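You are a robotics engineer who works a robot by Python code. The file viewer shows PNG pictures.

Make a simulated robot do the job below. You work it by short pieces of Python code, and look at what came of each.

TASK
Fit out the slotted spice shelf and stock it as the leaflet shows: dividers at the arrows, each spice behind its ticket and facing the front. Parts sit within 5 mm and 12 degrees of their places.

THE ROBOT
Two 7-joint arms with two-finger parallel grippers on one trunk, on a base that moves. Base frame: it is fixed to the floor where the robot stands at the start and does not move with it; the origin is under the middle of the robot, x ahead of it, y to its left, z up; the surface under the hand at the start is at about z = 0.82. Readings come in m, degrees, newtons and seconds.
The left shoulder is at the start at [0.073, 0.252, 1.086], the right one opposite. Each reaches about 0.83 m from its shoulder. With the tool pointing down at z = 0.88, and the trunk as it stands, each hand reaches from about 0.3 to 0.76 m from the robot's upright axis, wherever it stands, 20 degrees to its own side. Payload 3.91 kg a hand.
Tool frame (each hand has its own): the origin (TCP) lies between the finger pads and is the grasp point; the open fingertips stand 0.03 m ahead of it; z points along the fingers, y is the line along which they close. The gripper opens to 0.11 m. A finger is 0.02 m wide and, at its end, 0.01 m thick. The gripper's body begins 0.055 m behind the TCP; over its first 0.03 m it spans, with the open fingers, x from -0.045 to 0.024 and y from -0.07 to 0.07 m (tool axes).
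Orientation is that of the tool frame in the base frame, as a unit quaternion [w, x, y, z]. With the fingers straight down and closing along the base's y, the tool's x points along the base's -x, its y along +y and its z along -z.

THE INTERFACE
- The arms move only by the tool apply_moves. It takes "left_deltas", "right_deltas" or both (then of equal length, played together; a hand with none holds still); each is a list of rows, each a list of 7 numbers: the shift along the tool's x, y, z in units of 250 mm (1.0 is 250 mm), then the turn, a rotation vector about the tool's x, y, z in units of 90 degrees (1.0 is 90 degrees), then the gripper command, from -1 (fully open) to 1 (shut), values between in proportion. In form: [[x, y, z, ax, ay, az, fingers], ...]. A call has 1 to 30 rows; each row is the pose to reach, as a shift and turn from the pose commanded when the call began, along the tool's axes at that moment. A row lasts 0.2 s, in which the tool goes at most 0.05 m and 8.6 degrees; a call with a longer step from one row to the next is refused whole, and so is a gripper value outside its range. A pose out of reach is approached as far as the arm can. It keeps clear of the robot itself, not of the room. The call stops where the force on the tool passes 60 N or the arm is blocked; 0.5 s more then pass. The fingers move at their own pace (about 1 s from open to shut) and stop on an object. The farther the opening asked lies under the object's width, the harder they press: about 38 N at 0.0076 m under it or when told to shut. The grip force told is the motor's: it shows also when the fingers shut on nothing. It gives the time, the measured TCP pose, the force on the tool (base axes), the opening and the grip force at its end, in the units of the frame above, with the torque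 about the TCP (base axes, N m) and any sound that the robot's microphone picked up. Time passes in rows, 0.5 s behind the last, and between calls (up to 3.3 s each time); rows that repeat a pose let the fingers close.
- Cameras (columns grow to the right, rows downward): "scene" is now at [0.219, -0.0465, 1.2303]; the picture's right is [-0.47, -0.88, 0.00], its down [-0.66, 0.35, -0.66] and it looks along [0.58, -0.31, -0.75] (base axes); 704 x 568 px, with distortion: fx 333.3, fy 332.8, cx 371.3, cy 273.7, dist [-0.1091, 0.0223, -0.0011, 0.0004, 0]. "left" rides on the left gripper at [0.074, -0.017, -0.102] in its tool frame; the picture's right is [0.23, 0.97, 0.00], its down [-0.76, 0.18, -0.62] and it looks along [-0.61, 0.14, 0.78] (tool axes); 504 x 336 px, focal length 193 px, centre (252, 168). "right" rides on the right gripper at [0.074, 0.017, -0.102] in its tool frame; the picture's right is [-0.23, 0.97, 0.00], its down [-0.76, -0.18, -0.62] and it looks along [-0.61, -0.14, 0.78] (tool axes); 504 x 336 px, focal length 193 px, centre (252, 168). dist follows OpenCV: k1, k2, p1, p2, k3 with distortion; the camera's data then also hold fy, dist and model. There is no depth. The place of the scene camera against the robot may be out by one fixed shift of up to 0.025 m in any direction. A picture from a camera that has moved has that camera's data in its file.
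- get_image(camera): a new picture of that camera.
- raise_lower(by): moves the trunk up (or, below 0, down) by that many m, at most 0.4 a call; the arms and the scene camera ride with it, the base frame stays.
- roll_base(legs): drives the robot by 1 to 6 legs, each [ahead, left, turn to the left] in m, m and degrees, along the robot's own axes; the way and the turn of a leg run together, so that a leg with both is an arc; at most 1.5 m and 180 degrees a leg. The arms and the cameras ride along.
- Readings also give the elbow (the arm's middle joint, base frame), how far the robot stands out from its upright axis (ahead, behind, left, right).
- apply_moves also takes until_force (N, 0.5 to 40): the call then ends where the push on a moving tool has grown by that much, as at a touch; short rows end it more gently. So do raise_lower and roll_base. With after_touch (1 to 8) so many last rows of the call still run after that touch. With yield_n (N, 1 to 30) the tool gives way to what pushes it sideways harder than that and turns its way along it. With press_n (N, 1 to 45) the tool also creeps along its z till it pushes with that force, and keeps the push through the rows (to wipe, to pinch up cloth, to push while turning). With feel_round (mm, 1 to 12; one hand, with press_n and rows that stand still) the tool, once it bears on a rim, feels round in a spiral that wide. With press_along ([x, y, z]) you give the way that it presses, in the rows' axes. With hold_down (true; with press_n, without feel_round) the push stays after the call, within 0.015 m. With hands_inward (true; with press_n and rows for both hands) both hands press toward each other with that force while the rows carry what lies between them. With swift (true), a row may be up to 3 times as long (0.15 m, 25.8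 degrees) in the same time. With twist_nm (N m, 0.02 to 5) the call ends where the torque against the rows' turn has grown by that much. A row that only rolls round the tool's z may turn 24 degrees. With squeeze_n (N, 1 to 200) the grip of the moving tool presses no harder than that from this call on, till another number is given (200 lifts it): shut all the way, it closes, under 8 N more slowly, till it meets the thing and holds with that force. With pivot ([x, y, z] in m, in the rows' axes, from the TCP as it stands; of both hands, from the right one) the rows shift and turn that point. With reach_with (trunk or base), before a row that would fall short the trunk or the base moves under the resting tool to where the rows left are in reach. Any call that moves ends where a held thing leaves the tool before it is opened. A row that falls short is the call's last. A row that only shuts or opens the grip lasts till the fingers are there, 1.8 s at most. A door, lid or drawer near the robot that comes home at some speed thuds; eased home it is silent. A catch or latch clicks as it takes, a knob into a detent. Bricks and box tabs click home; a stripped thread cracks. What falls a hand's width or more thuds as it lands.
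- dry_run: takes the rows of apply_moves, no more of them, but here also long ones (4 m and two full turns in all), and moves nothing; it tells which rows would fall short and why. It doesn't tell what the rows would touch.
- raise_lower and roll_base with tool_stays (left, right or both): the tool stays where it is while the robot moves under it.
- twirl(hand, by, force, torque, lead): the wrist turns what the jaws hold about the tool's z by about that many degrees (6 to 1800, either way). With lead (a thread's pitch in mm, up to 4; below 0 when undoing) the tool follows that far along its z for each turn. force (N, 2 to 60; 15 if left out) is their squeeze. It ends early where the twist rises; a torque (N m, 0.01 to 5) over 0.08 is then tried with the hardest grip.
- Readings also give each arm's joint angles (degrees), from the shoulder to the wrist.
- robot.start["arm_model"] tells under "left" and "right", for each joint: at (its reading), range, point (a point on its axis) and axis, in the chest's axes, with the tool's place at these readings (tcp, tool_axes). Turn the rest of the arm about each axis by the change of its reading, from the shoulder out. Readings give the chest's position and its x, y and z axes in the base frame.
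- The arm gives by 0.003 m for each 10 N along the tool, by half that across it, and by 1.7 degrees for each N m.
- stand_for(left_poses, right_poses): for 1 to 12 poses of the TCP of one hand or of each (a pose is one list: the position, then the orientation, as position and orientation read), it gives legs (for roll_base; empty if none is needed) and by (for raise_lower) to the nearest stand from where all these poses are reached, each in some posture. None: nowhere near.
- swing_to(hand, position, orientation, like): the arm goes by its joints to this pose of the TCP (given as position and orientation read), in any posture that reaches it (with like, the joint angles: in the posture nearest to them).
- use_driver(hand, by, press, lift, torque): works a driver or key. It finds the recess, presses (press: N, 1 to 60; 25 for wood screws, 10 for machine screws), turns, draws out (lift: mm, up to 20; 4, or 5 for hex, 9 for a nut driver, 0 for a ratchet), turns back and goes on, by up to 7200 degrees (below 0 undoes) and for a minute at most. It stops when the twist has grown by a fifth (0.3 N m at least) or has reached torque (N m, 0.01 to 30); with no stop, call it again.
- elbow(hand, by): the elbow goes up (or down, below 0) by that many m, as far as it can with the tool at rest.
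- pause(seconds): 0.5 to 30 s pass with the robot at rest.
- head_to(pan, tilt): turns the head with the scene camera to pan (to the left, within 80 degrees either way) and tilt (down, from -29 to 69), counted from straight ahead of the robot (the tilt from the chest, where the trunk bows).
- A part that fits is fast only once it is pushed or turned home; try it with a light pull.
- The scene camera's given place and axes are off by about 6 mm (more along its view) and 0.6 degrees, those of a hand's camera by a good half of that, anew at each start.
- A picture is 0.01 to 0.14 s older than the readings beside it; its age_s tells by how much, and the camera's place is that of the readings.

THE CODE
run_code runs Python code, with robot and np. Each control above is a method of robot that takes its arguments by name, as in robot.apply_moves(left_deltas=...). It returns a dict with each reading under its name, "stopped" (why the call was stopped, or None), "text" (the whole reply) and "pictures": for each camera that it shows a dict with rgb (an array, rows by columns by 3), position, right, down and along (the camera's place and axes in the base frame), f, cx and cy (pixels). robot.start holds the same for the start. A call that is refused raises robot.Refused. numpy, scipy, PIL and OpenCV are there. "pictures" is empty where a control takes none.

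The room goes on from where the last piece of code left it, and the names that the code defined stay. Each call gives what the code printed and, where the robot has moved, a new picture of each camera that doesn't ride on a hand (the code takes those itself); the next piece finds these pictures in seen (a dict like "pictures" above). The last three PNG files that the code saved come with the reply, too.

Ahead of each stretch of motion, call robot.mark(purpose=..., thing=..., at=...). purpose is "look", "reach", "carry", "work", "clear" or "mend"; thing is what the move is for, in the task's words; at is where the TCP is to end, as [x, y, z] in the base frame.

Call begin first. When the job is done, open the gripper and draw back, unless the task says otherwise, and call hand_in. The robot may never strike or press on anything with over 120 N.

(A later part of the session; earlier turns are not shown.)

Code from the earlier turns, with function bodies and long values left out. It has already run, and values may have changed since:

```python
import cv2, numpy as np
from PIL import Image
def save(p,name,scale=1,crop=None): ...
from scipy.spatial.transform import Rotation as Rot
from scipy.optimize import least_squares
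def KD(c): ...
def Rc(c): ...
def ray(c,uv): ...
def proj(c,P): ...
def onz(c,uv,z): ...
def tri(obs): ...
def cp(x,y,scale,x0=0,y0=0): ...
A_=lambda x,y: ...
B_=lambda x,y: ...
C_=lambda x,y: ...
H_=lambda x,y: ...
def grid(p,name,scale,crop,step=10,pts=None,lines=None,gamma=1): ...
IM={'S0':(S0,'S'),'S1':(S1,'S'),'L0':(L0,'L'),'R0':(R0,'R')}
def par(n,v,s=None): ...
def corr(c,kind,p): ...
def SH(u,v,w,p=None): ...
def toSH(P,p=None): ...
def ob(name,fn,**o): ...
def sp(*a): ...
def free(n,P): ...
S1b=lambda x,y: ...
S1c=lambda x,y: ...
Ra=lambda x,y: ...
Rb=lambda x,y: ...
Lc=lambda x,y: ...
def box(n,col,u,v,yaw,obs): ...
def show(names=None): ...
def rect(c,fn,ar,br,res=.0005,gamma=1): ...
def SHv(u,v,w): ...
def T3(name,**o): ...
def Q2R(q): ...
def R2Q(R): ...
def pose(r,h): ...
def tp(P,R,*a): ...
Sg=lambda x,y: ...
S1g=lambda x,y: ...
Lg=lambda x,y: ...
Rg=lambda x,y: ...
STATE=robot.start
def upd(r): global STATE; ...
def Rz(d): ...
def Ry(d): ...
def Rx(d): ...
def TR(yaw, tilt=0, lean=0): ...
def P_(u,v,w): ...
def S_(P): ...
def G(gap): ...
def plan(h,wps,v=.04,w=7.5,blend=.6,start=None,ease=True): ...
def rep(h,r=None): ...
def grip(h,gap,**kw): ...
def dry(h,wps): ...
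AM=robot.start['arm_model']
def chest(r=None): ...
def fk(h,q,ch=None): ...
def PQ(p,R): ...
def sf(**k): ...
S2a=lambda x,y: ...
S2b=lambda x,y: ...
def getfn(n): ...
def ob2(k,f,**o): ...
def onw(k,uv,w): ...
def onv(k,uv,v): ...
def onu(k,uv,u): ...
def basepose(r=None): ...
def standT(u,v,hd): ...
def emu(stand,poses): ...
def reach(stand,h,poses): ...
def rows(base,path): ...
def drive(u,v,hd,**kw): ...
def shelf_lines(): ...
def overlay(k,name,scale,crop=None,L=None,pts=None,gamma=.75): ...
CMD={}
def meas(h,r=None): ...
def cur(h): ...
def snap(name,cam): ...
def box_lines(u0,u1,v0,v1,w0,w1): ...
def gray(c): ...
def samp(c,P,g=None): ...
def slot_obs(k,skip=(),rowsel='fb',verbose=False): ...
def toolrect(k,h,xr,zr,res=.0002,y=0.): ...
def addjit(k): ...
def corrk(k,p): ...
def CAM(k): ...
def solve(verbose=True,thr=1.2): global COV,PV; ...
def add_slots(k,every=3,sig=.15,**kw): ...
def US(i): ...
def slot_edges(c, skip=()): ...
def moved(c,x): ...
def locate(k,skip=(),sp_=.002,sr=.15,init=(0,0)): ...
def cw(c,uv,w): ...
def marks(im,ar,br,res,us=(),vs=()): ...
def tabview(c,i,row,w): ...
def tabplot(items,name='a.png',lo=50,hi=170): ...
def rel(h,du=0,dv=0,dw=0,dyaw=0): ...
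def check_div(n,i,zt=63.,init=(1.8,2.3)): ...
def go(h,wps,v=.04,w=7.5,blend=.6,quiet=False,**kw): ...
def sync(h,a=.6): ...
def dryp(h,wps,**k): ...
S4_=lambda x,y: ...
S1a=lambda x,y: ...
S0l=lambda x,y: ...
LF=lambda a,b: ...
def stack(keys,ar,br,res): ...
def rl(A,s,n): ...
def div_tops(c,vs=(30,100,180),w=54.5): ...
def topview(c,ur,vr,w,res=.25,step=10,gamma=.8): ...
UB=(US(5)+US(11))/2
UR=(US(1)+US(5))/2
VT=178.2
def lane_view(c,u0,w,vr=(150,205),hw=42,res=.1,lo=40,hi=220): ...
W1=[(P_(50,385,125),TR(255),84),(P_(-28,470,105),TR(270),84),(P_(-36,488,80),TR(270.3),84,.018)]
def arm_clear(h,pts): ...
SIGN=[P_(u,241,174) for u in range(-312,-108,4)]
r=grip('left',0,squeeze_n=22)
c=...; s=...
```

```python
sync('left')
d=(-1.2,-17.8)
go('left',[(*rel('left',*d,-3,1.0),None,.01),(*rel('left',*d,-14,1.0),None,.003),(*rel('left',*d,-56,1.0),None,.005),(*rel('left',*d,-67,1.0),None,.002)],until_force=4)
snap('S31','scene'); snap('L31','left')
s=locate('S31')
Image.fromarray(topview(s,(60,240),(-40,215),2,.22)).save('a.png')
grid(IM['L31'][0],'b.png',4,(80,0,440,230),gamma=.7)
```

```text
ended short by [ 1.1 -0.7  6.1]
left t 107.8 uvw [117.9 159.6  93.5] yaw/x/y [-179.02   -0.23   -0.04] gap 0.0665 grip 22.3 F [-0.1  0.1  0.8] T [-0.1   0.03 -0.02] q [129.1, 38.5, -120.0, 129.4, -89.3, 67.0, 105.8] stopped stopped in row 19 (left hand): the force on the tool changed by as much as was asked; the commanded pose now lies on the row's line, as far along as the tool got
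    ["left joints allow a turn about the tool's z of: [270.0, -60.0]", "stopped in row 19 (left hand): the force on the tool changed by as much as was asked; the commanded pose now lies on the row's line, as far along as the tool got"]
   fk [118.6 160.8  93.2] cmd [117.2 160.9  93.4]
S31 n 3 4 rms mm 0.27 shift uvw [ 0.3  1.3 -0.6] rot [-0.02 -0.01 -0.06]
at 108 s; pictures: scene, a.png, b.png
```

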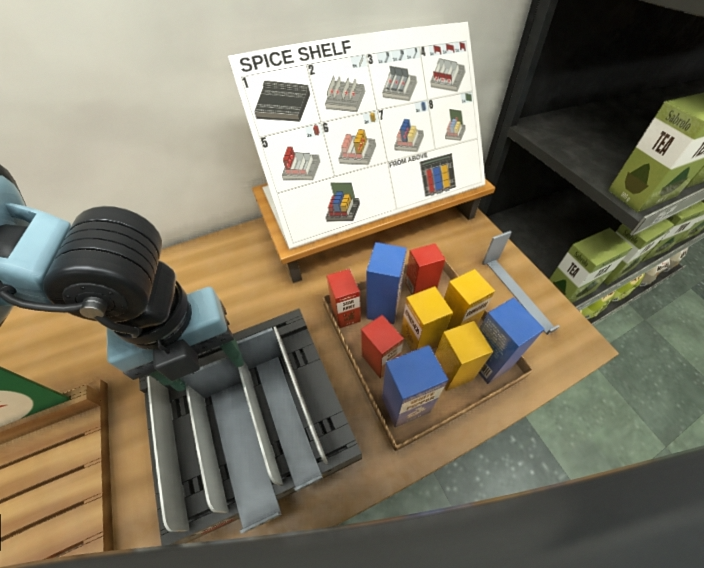

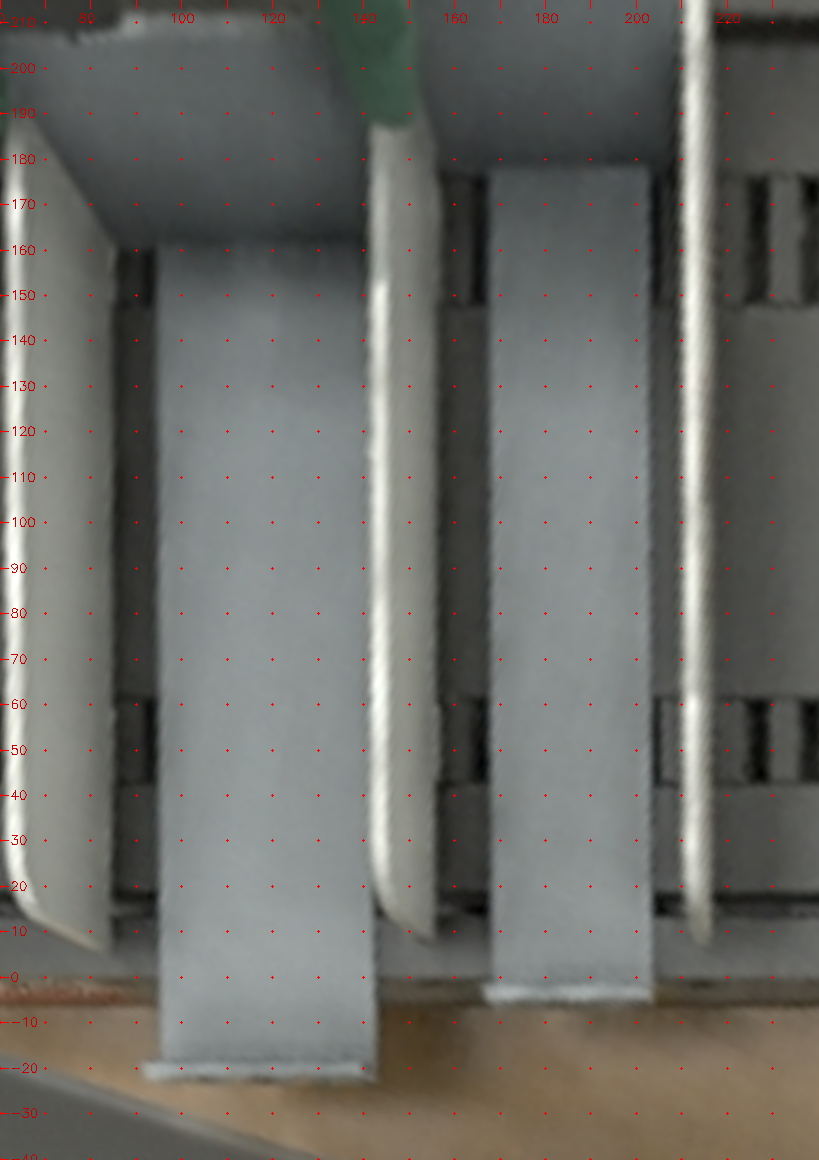

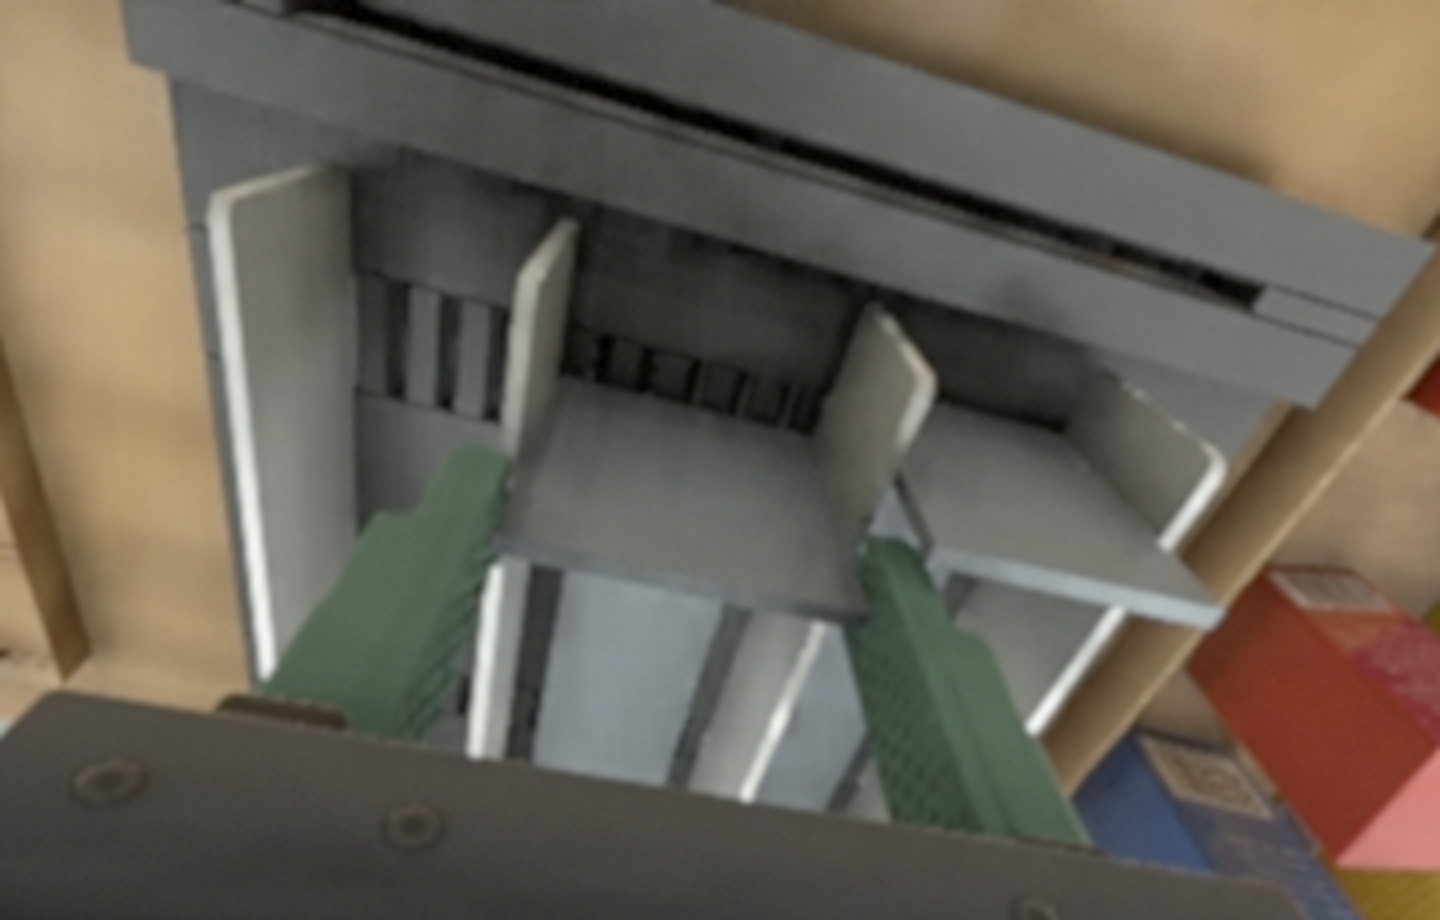

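```python
p,R=rel('left',0,0,-2.8)
ax=(P_(1000,0,0)-P_(0,0,0))
go('left',[(p,Rot.from_rotvec(-np.radians(1.)*ax).as_matrix()@R,None,.002)],until_force=5)
robot.mark(purpose="clear",thing="tray for the blue lane",at=P_(118,160,135).tolist())
grip('left',80)
go('left',[(*rel('left',0,0,30),80),(P_(100,160,140),TR(170),60)],quiet=True)
snap('S32','scene')
robot.mark(purpose="reach",thing="tray for the red lane",at=P_(660,218,44).tolist())
r=drive(120,-320,-2); CMD.clear(); rep('left'); rep('right')
snap('S33','scene'); snap('R33','right'); snap('L33','left')
s=locate('S33')
Image.fromarray(np.hstack([topview(s,(620,710),(10,250),-45.3,.25),topview(s,(620,710),(10,250),31,.25),topview(CAM('R33'),(620,710),(10,250),-45.3,.25),topview(locate('S32'),(620,710),(10,250),-45.3,.25)])).save('a.png')
ar=(.268,.362); br=(.090,.002)
A=stack(['S21','S22','S23','S25','S27','S28','S30','S31','S32','S33'],ar,br,.0001)
Image.fromarray((255*(rl(A,8,25)/255)**.75).astype(np.uint8)).save('b.png')
```

```text
ended short by [1.4 0.9 3.1]
left t 109.1 uvw [118.9 161.9  94. ] yaw/x/y [-179.02   -0.04   -0.47] gap 0.0665 grip 22.2 F [0.5 0.1 0.7] T [0.01 0.03 0.02] q [129.0, 38.6, -119.9, 129.0, -88.7, 67.1, 105.2] stopped stopped in row 3 (left hand): the force on the tool changed by as much as was asked; the commanded pose now lies on the row's line, as far along as the tool got
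    ["left joints allow a turn about the tool's z of: [270.0, -60.0]", "stopped in row 3 (left hand): the force on the tool changed by as much as was asked; the commanded pose now lies on the row's line, as far along as the tool got"]
   fk [118.4 161.7  93.3] cmd [117.2 160.9  93.4]
left t 109.7 uvw [118.9 161.9  94. ] yaw/x/y [-179.02   -0.04   -0.47] gap 0.0806 grip 0.1 F [-0.4 -0.6  0.8] T [-0.02 -0.02  0.01] q [129.0, 38.6, -119.9, 129.1, -88.7, 67.1, 105.2] stopped None
    ["left joints allow a turn about the tool's z of: [270.0, -60.0]"]
leg [-0.1001  0.0218] 15.873735076159885 at [ 120.9 -317.9] -2.273735076159884 None [0.449, 0.28, 0.538, 0.625]
left t 112.5 uvw [-42.2  36.7 141.2] yaw/x/y [-174.17   -0.02   -0.81] gap 0.0595 grip 0.1 F [0.5 0.8 0. ] T [ 0.01 -0.05  0.02] q [134.0, 43.9, -115.9, 131.7, -81.7, 72.4, 90.7] stopped None
right t 112.5 uvw [524.  -28.1 405.9] yaw/x/y [-2.39  0.04 -0.23] gap 0.1097 grip 0.0 F [ 0.2  0.2 -0.4] T [-0.01  0.04  0.02] q [22.8, 115.1, 31.9, 114.0, -51.2, 107.5, -143.1] stopped None
S33 n 7 10 rms mm 0.3 shift uvw [ 0.3  1.1 -0.3] rot [-0.02  0.04 -0.  ]
S32 n 3 4 rms mm 0.32 shift uvw [ 0.3  1.2 -0.7] rot [-0.02 -0.01 -0.08]
S22 0.999; S23 1.0; S25 0.997; S27 0.996; S28 0.995; S30 0.995; S31 0.996; S32 0.996; S33 0.995;
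at 113 s; pictures: scene, a.png, b.png
```

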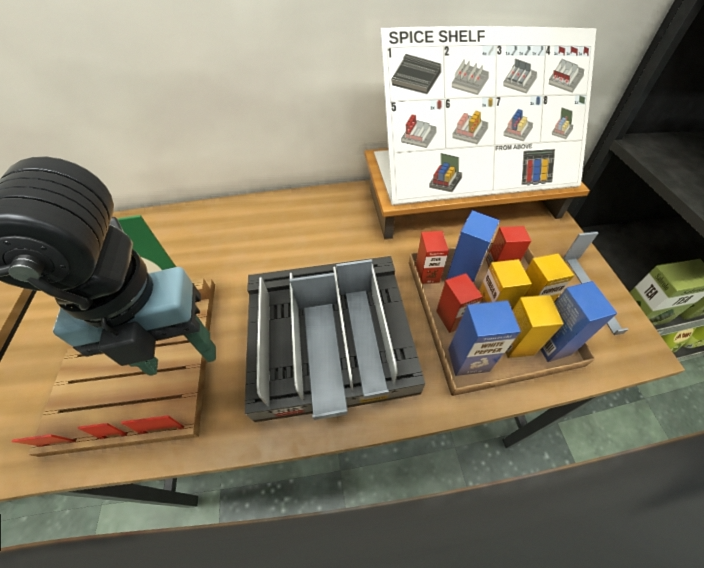

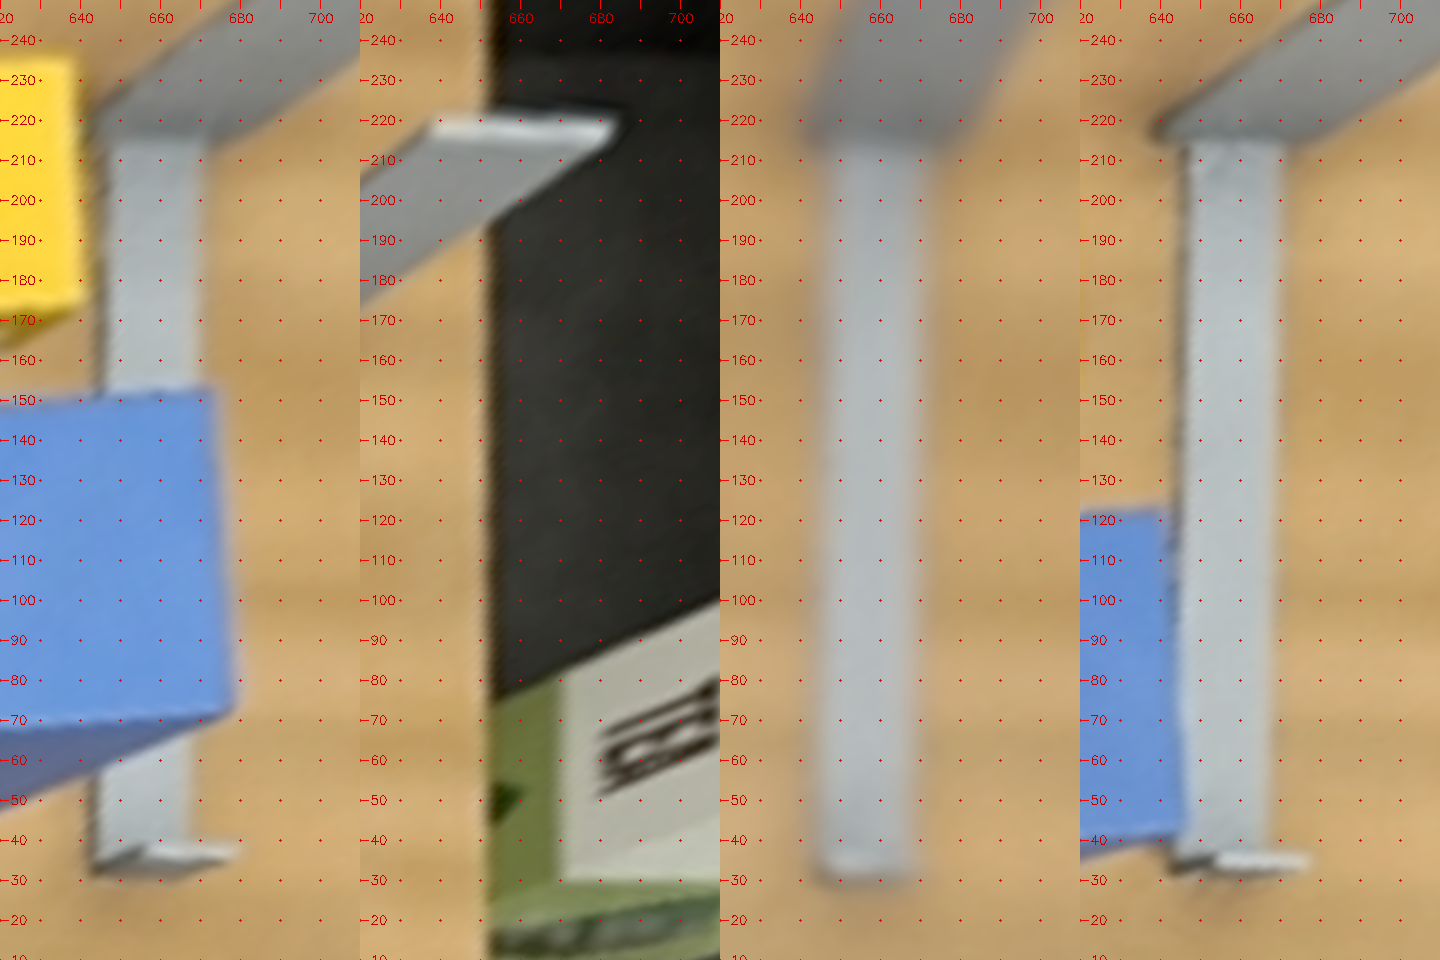

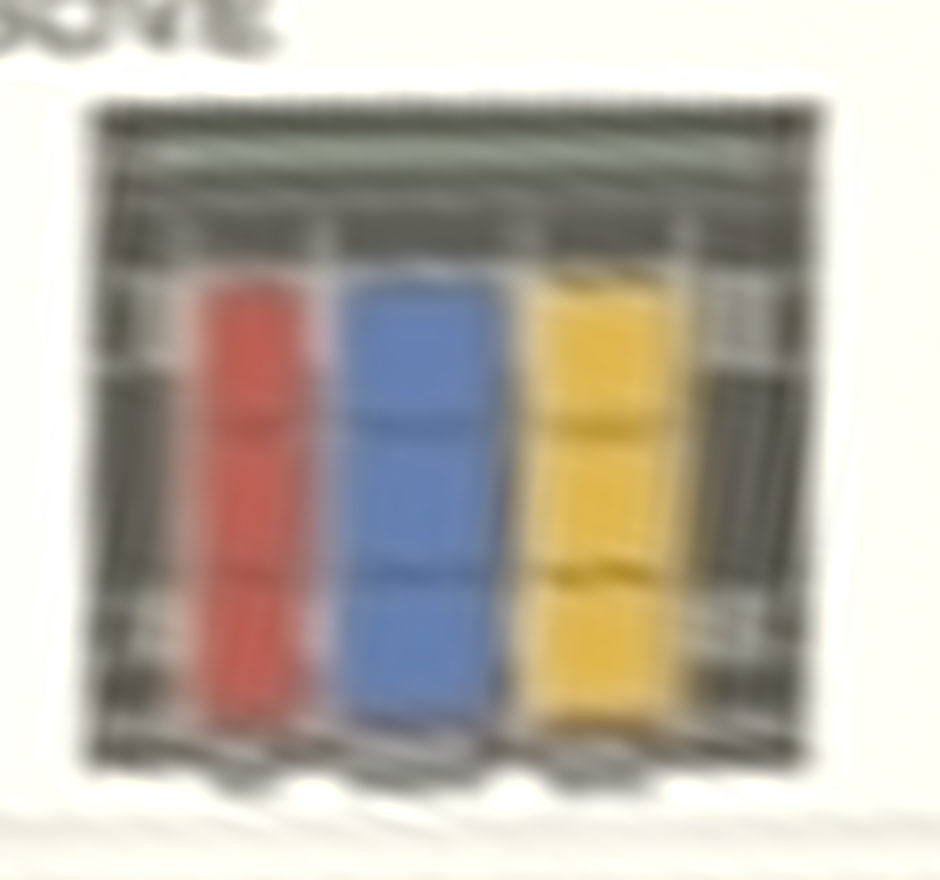

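```python
grid(IM['S33'][0],'a.png',7,(5,400,205,470))
ims=[]
for k,cr in (('L15',(395,0,504,200)),('L10',(320,0,504,230)),('L5',(255,0,370,215))):
    im=IM[k][0]['rgb'][cr[1]:cr[3],cr[0]:cr[2]]; im=cv2.resize(im,None,fx=4,fy=4,interpolation=cv2.INTER_CUBIC); ims.append(np.pad(im,((0,920-im.shape[0]),(0,0),(0,0))))
print([i.shape for i in ims])
Image.fromarray(np.hstack(ims)).save('b.png')
grid(IM['L33'][0],'c.png',3,(0,0,504,240))
```

```text
[(920, 436, 3), (920, 736, 3), (920, 460, 3)]
at 113 s; pictures: a.png, b.png, c.png
```

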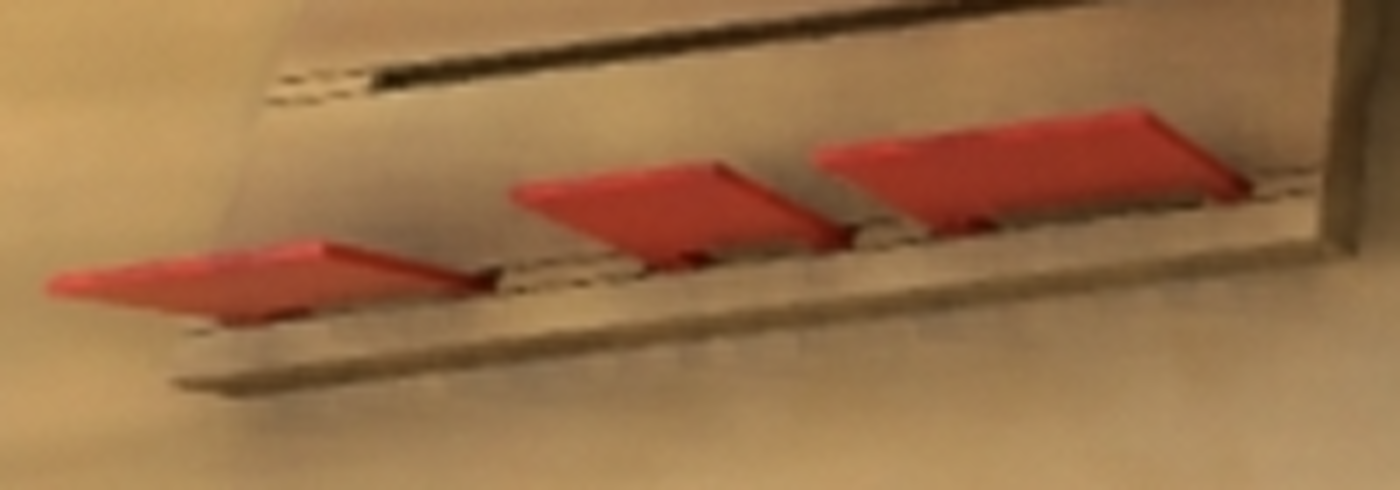

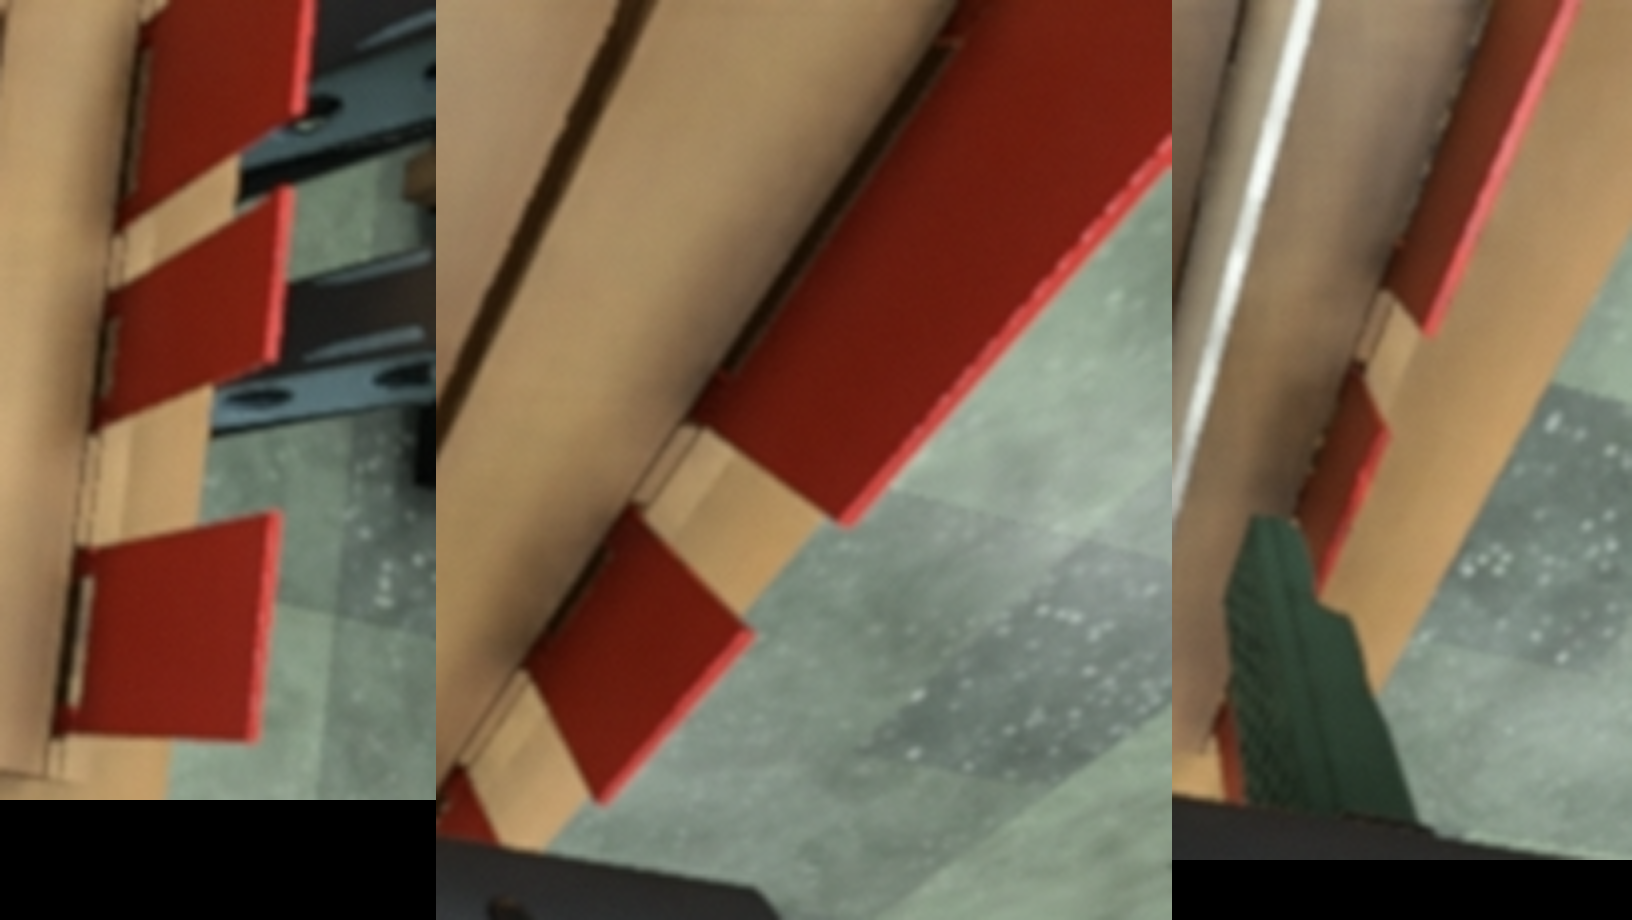

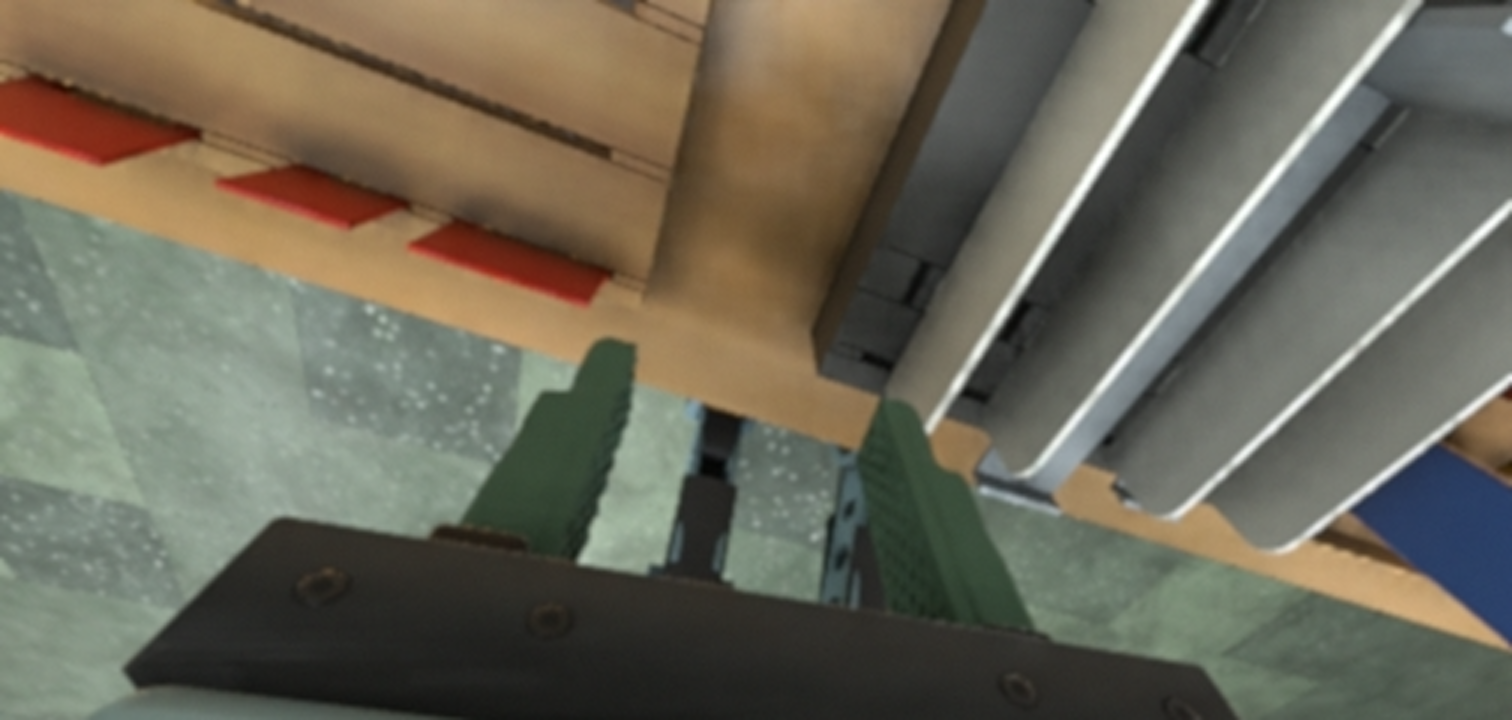

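```python
q33=lambda x,y:cp(x,y,7,5,400); q15=lambda x,y:cp(x,y,4,395,0); q10=lambda x,y:cp(x-436,y,4,320,0); q5=lambda x,y:cp(x-1172,y,4,255,0); l3=lambda x,y:cp(x,y,3)
T3('p3 TL',S33=q33(48,288),L15=q15(254,741),S2=S2a(53,1060));
T3('p3 TR',S33=q33(325,246),L15=q15(275,513),L33=l3(102,163),S2=S2a(224,1088));
T3('p2 TL',S33=q33(513,193),L15=q15(271,361),L10=q10(599,802),L33=l3(218,183),S2=S2a(358,1100));
T3('p2 TR',S33=q33(717,166),L15=q15(286,187),L10=q10(750,632),L5=q5(1388,430),L33=l3(348,227),S2=S2a(506,1122));
T3('p1 TL',S33=q33(815,157),L15=q15(298,114),L10=q10(843,526),L5=q5(1430,336),L33=l3(411,246),S2=S2a(582,1142));
T3('p1 TR',S33=q33(1146,113),L33=l3(589,303),S2=S2a(829,1180));
for n,x in dict(p3L=(60,735),p3R=(82,548),p2L=(97,430),p2R=(113,290),p1L=(120,233),n3L=(72,708),n3R=(84,576)).items(): print(n,cw(CAM('L15'),q15(*x),-32))
for yaw in (0,-180):
    print(yaw); dryp('right',[(P_(620,130,200),TR(yaw*.7)),(P_(660,217,80),TR(yaw-1)),(P_(660,217,44),TR(yaw-1)),(P_(655,212,200),TR(yaw-1)),(P_(70,180,200),TR(yaw)),(P_(58,178,90),TR(yaw))])
```

```text
p3 TL [-322.8   -2.2   17.4] [0.5014 0.2683 0.8868] [[-0.4, 0.0], [-0.9, -0.8], [-0.5, 0.2]]
p3 TR [-268.3   -0.9   17.3] [0.485  0.2164 0.8867] [[-0.4, -0.3], [-1.5, -0.9], [-1.4, 0.3], [0.0, 0.8]]
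p2 TL [-232.2    4.8   16.5] [0.4787 0.1803 0.8859] [[-0.3, -0.0], [-2.8, -0.3], [1.1, -0.1], [-0.9, 0.6], [-0.3, -0.1]]
p2 TR [-189.     5.4   17.6] [0.4652 0.1392 0.887 ] [[0.0, -0.5], [-1.2, 0.0], [1.0, 0.4], [-0.2, 0.6], [-0.0, 0.3], [0.1, 0.5]]
p1 TL [-168.9    4.8   16.7] [0.4581 0.1205 0.8861] [[0.2, -0.2], [-2.6, -0.2], [1.0, -0.2], [0.3, -0.2], [-1.0, 0.8], [-0.6, 0.1]]
p1 TR [-102.5    6.2   16.8] [0.4379 0.0572 0.8861] [[-0.3, -0.8], [-0.5, 0.2], [0.6, 1.0]]
p3L [-323.3   -4.1  -32. ]
p3R [-266.4   -3.8  -32. ]
p2L [-229.4   -3.9  -32. ]
p2R [-184.7   -3.5  -32. ]
p1L [-166.    -3.5  -32. ]
n3L [-314.6   -6.9  -32. ]
n3R [-274.7   -5.5  -32. ]
0
35 rows: right hand would fall short: row 10, 11, 12, 13, 14, 22, 23, 24, 25, 26, 27, 28, 29, 30 (row 10: joint 1, 7 at its end (1 is at the shoulder); short by 0.036 m and 0.0 degrees; another posture of the arm reaches the last pose; with reach_with the robot looks for a place from which the rows are in reach)
-180
48 rows: right hand would fall short: row 25, 26, 27, 28, 29, 30 (row 25: joint 2 at its end (1 is at the shoulder); short by 0.056 m and 0.0 degrees; another posture of the arm reaches the last pose; with reach_with the robot looks for a place from which the rows are in reach)
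at 113 s; pictures: scene
```

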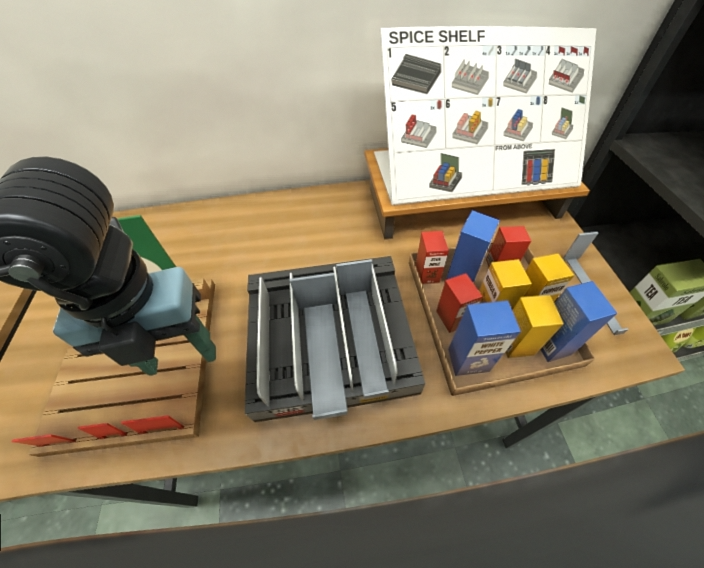

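```python
def ik(h,p,R,q0,wq=1e-4):
    lo,hi=np.array(AM[h]['range']).T; ch=chest()
    def res(q):
        a,B,_=fk(h,q,ch); return np.r_[(a-p)*10,Rot.from_matrix(R.T@B).as_rotvec(),wq*(q-q0)]
    s=least_squares(res,np.clip(q0,lo+1,hi-1),bounds=(lo,hi)); return s.x,np.linalg.norm(s.fun[:6])
q0=np.array(STATE['right_joint angles'])
for nm,p,R in [('pre',P_(640,150,190),TR(-181)),('TC',P_(660,217,44),TR(-181)),('red hi',P_(58,178,200),TR(180)),('red',P_(58,178,90),TR(180)),('B2',P_(511,41,95),TR(274)),('Y1',P_(450,54,65),TR(85))]:
    for qq in ([110,45,-100,80,-85,80,20],[60,70,-50,80,-80,80,20],q0):
        q,e=ik('right',p,R,np.array(qq,float)); print(nm,q.round(0),round(e,4),'elbow',S_(fk('right',q)[2][3]))
qt,e=ik('right',P_(640,150,190),TR(-181),np.array([110,45,-100,80,-85,80,20.]))
for t in np.linspace(0,1,11):
    a,B,pts=fk('right',q0+t*(qt-q0)); print(round(t,1),S_(a),S_(pts[3]),S_(pts[5]),np.degrees(np.arccos(-B[2,2])).round(0))
```

```text
pre [122.  69. -97.  85. -86.  95.  14.] 0.0 elbow [ 679.8 -154.8  353.5]
pre [  89.   66.  -51.   85. -101.  108.   13.] 0.0 elbow [ 673.  -142.8  288.5]
pre [-16. 147.  -7.  85. -26.  55. -12.] 0.0001 elbow [ 565.4 -106.6  534.3]
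TC [ 105.   55. -101.   59.  -85.   76.    2.] 0.0 elbow [637.6 -82.4 305. ]
TC [  85.   53.  -62.   59. -107.   89.    1.] 0.0 elbow [632.  -90.  247.3]
TC [  69.   41.  -19.   59. -138.  104.   -8.] 0.0001 elbow [591.3 -79.1 181.2]
red hi [121.  -4. -95.  68. -77.  89.  69.] 0.0 elbow [334.   39.8 390.3]
red hi [ 106.   -6.  -71.   68. -102.  106.   69.] 0.0001 elbow [324.9  44.2 311.8]
red hi [-66. 147.  86. 111. -94.  40.  79.] 1.0595 elbow [541.4   2.4 346.4]
red [110.  -4. -99.  68. -86.  81.  70.] 0.0 elbow [333.3  45.7 323.9]
red [  94.   -5.  -75.   68. -111.   99.   67.] 0.0001 elbow [328.6  34.2 243.4]
red [-66. 147.  71. 111.  78. -29. -98.] 1.1897 elbow [542.7   2.  338.8]
B2 [ 113.   78. -101.  123.  -94.   83.  -51.] 0.0001 elbow [ 696.9 -201.7  326.6]
B2 [ 68.  76. -52. 123. -99.  93. -52.] 0.0 elbow [ 693.5 -207.4  271.9]
B2 [-20. 115.  21. 123. -84.  62. -51.] 0.0001 elbow [ 673.9 -178.9  427.7]
Y1 [ 106.   68. -100.  124.  -98.   80.  149.] 0.0001 elbow [ 677.1 -146.9  313.2]
Y1 [  62.   62.  -48.  124. -108.  100.  145.] 0.0001 elbow [ 663.3 -165.2  213.1]
Y1 [ -22.  147.    5.  133. -114.   26. -172.] 0.2429 elbow [560.7 -84.  517.1]
0.0 [524.6 -30.  405.2] [ 668.7 -279.9  484.3] [524.5 -30.6 595.3] 1.0
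0.1 [566.3 -24.9 389.8] [ 681.6 -298.2  456.7] [580.8 -33.4 579.1] 5.0
0.2 [601.3 -18.2 366. ] [ 692.1 -307.4  426.4] [629.5 -33.1 553.4] 10.0
0.3 [627.3  -7.7 335.9] [ 700.  -307.1  396.1] [667.4 -26.6 520.7] 14.0
0.4 [643.3   7.9 302.5] [ 705.  -298.   368.4] [692.7 -12.4 484.8] 16.0
0.5 [649.6  28.3 269.1] [ 707.2 -281.1  345.7] [704.8   9.4 450. ] 18.0
0.6 [648.2  52.3 239. ] [ 706.6 -258.3  330. ] [704.7  37.  419.8] 18.0
0.7 [642.5  78.  214.3] [ 703.3 -231.7  322.5] [694.7  67.7 396.8] 16.0
0.8 [636.4 103.8 197. ] [ 697.5 -204.   324. ] [677.9  98.5 382.4] 13.0
0.9 [634.3 128.2 188.3] [ 689.6 -177.5  334.6] [658.3 126.6 376.8] 7.0
1.0 [640. 150. 190.] [ 679.8 -154.8  353.5] [640.  150.1 380. ] 1.0
at 113 s; pictures: none, as the robot has not moved
```

```python
tgt=(P_(659,205,120),TR(-181))
qt,e=ik('right',*tgt,np.array([112,55,-100,70,-85,82,10.])); print(qt.round(0),e)
path=np.array([S_(fk('right',q0+t*(qt-q0))[0]) for t in np.linspace(0,1,21)]); print(path[[4,8,12,14,16,18,20]])
robot.mark(purpose="reach",thing="front plate for the yellow lane",at=P_(-295.5,1,75).tolist())
go('left',[(P_(-280,5,100),TR(93),26),(P_(-295.5,1,75),TR(90),24,.02)])
snap('L34','left')
if path[:,2].min()>105 and path[:,0].max()<720:
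    robot.mark(purpose="reach",thing="tray for the red lane",at=P_(660,217,44).tolist())
    r=upd(robot.swing_to(hand='right',position=tgt[0].tolist(),orientation=[float(x) for x in R2Q(tgt[1])],like=[float(x) for x in qt])); CMD.pop('right',None); rep('right')
    snap('R34','right'); snap('S34','scene'); c=CAM('R34')
    grid(IM['R34'][0],'a.png',3,(0,0,504,240))
    Image.fromarray(np.hstack([topview(c,(625,695),(190,250),31,.1),topview(c,(625,695),(100,250),-45.3,.25)])).save('b.png')
grid(IM['L34'][0],'c.png',4,(80,0,440,230))
```

```text
[ 114.   59. -100.   66.  -85.   85.    5.] 5.118075688313074e-06
[[611.4  -2.9 356.4]
 [658.6  36.9 272.3]
 [660.   92.1 185.1]
 [651.8 121.8 150.5]
 [645.4 150.8 125.9]
 [646.3 178.6 114.5]
 [659.  205.  120. ]]
left t 116.0 uvw [-295.3    2.5   75.9] yaw/x/y [90.37 -0.03  0.16] gap 0.0247 grip 0.0 F [-0.7 -0.2  0.1] T [-0.01 -0.    0.  ] q [129.0, 95.5, -120.8, 130.9, -99.0, 82.3, -50.8] stopped None
    ["left joints allow a turn about the tool's z of: [120.0, -220.0]"]
   fk [-295.6    1.8   75.3] cmd [-295.5    1.    75. ]
right t 121.0 uvw [657.7 204.8 120.5] yaw/x/y [178.89  -0.07  -0.25] gap 0.1097 grip 0.2 F [-0.5 -0.7 -0.4] T [-0.03  0.01  0.  ] q [115.5, 59.8, -101.6, 67.1, -84.8, 84.7, 5.6] stopped None
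at 121 s; pictures: scene, a.png, b.png, c.png
```

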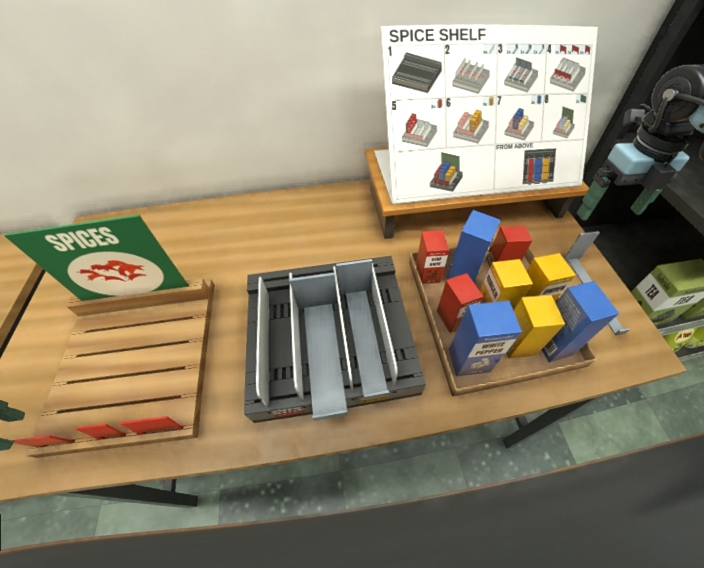

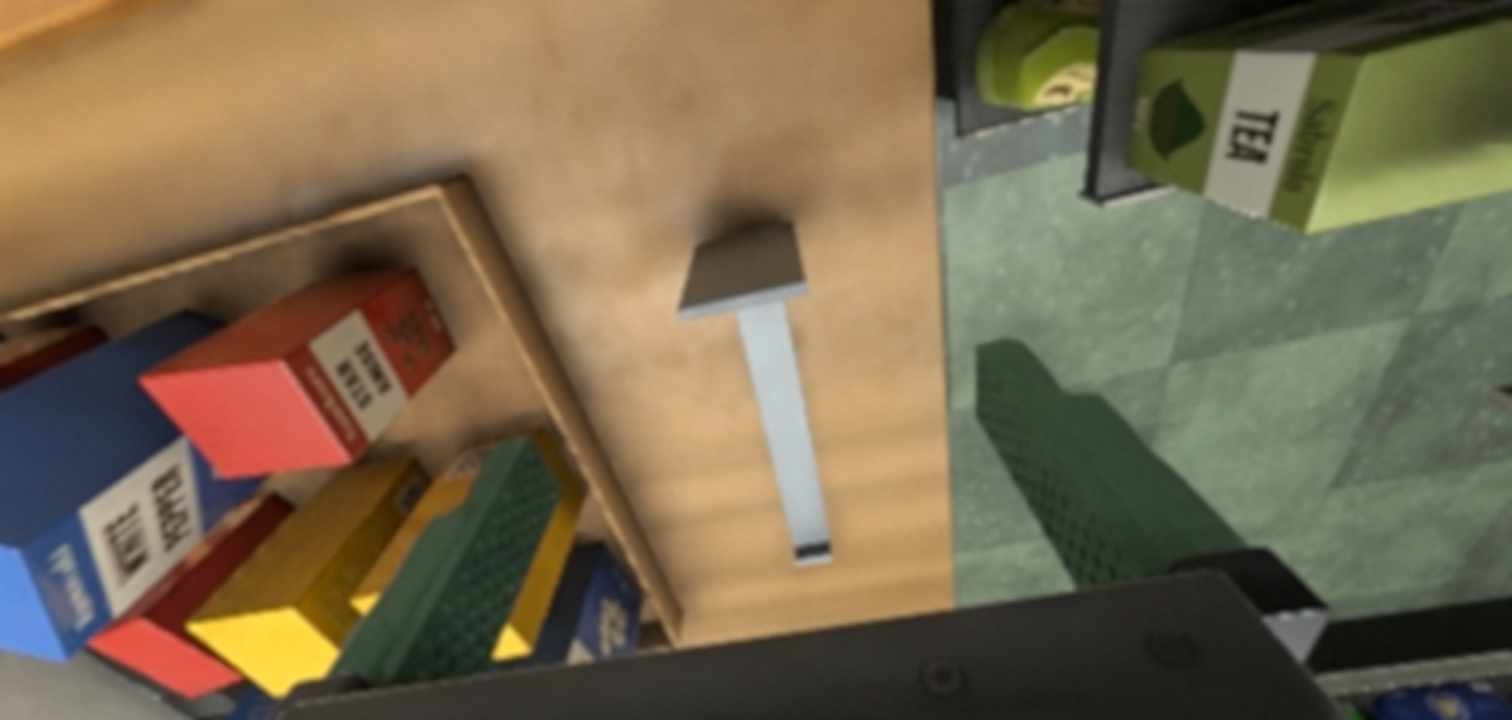

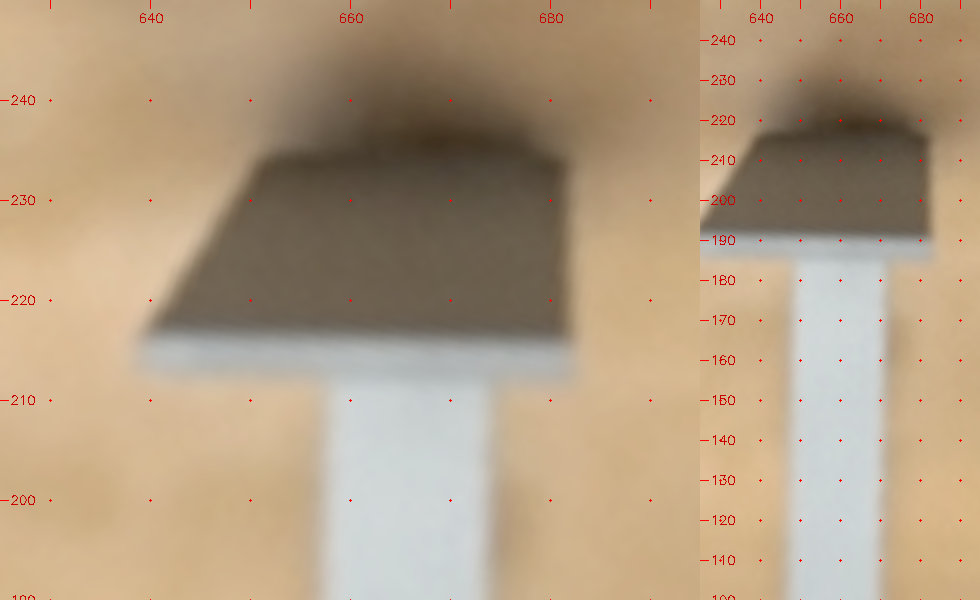

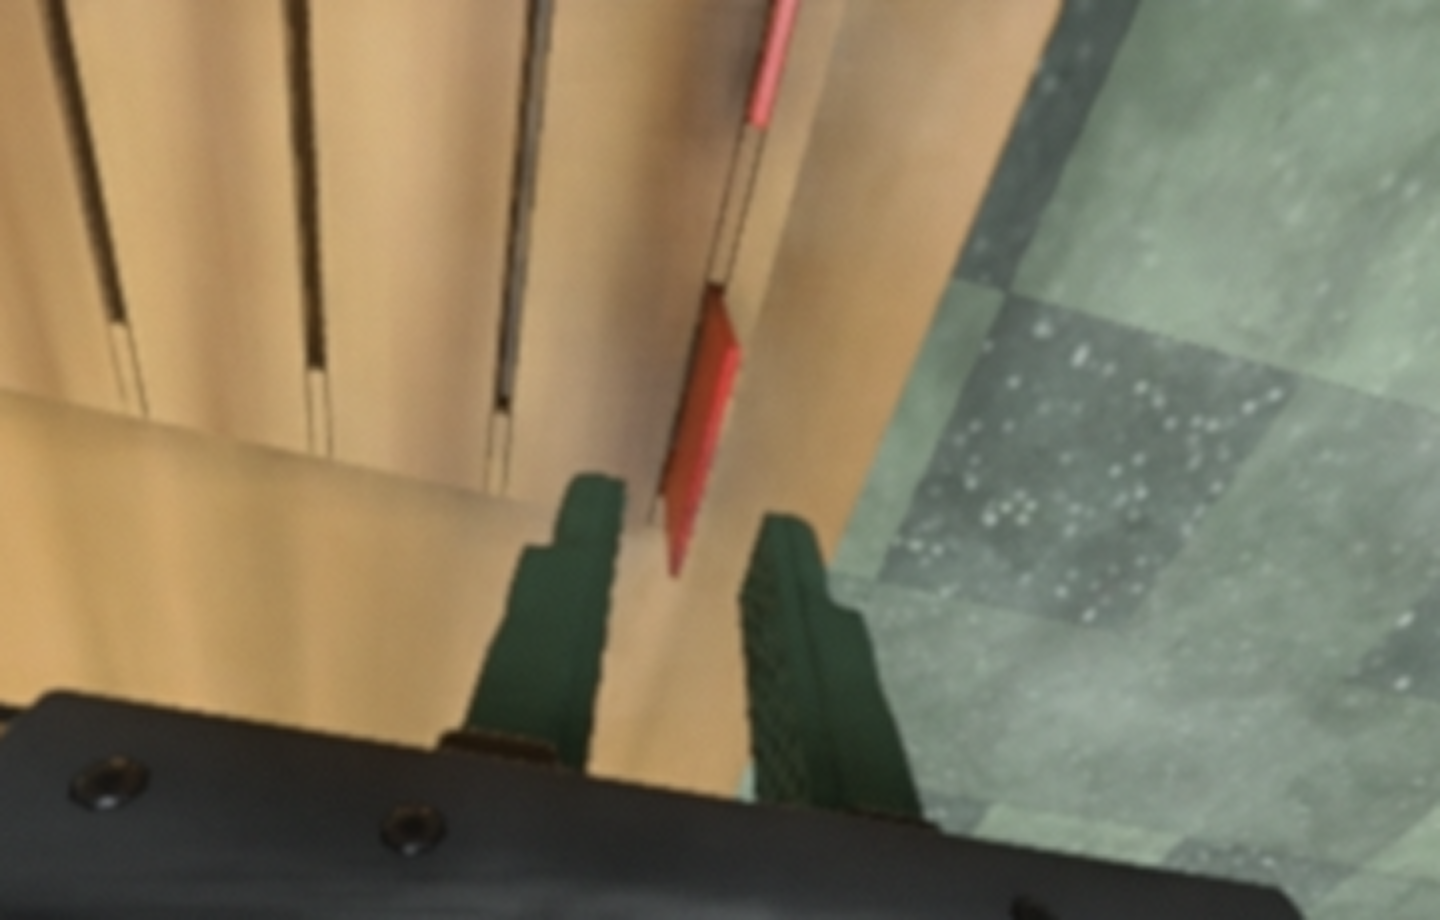

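```python
go('right',[(P_(660.5,219,78),TR(-181.1),66,.025),(P_(660.5,219,44),TR(-181.1),56,.016)])
r=grip('right',0,squeeze_n=20); gTC=S_(meas('right')[0])
snap('R35','right'); grid(IM['R35'][0],'c.png',3,(0,0,504,240))
W2=[(P_(660.5,219,66),TR(-181.1),0,.018),(P_(655,215,212),TR(-181)),(P_(300,190,215),TR(-180)),(P_(UR+4,182,195),TR(-180)),(P_(UR,181,156),TR(-180),None,.015)]
if .040<r['right_finger_gap']<.045 and 'every row' in dryp('right',W2)['text']:
    robot.mark(purpose="carry",thing="tray for the red lane",at=P_(UR,181,92).tolist())
    go('right',W2,v=.04,w=7)
    snap('S36','scene'); snap('R36','right')
    s=locate('S36'); c=CAM('R36')
    overlay('R36','b.png',4,(80,0,440,230))
    a=np.hstack([lane_view(c,UR,63,res=.12,lo=30,hi=180),lane_view(s,UR,63,res=.12,lo=30,hi=180)])
    b=np.hstack([lane_view(c,UR,62,(20,75),res=.12),lane_view(s,UR,62,(-20,35),res=.12)])
    Image.fromarray(np.vstack([a,b])).save('a.png'); print(S_(c['position']),S_(s['position'])); div_tops(s,vs=(30,100,140))
```

```text
right t 122.8 uvw [659.6 220.8  42.8] yaw/x/y [179.     0.03   0.47] gap 0.056 grip 0.1 F [-0.1  0.2 -1. ] T [0.01 0.   0.02] q [106.2, 55.2, -101.4, 59.4, -84.5, 75.7, 2.5] stopped None
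    ["right joints allow a turn about the tool's z of: [170.0, -170.0]"]
   fk [659.6 218.7  44.2] cmd [660.5 219.   44. ]
right t 123.8 uvw [659.5 220.8  43. ] yaw/x/y [179.     0.03   0.47] gap 0.0422 grip 17.8 F [ 0.6 -0.8  0.6] T [ 0.02  0.01 -0.01] q [106.2, 55.2, -101.3, 59.4, -84.4, 75.7, 2.5] stopped None
    ["right joints allow a turn about the tool's z of: [170.0, -170.0]"]
24 rows: every row is in reach
right t 129.1 uvw [ 58.3 179.7 155.1] yaw/x/y [179.93   0.17   0.38] gap 0.0422 grip 17.3 F [ 0.9  0.3 -0.5] T [ 0.03 -0.01  0.  ] q [116.7, -3.6, -97.0, 69.5, -81.4, 85.6, 70.1] stopped None
    ["right joints allow a turn about the tool's z of: [100.0, -240.0]"]
   fk [ 59.1 178.8 153.5] cmd [ 57.7 181.  156. ]
S36 n 3 4 rms mm 0.25 shift uvw [ 0.7  0.9 -0.8] rot [-0.01  0.03  0.05]
[ 78.9 252.4 257. ] [ 149.7 -151.4  477.9]
divider 1 top offset [-0.4, -0.1, 0.0]
divider 5 top offset [0.8, 0.7, nan]
divider 11 top offset [-0.2, -0.5, -0.4]
divider 16 top offset [0.3, 0.4, nan]
at 129 s; pictures: scene, c.png, b.png, a.png
```

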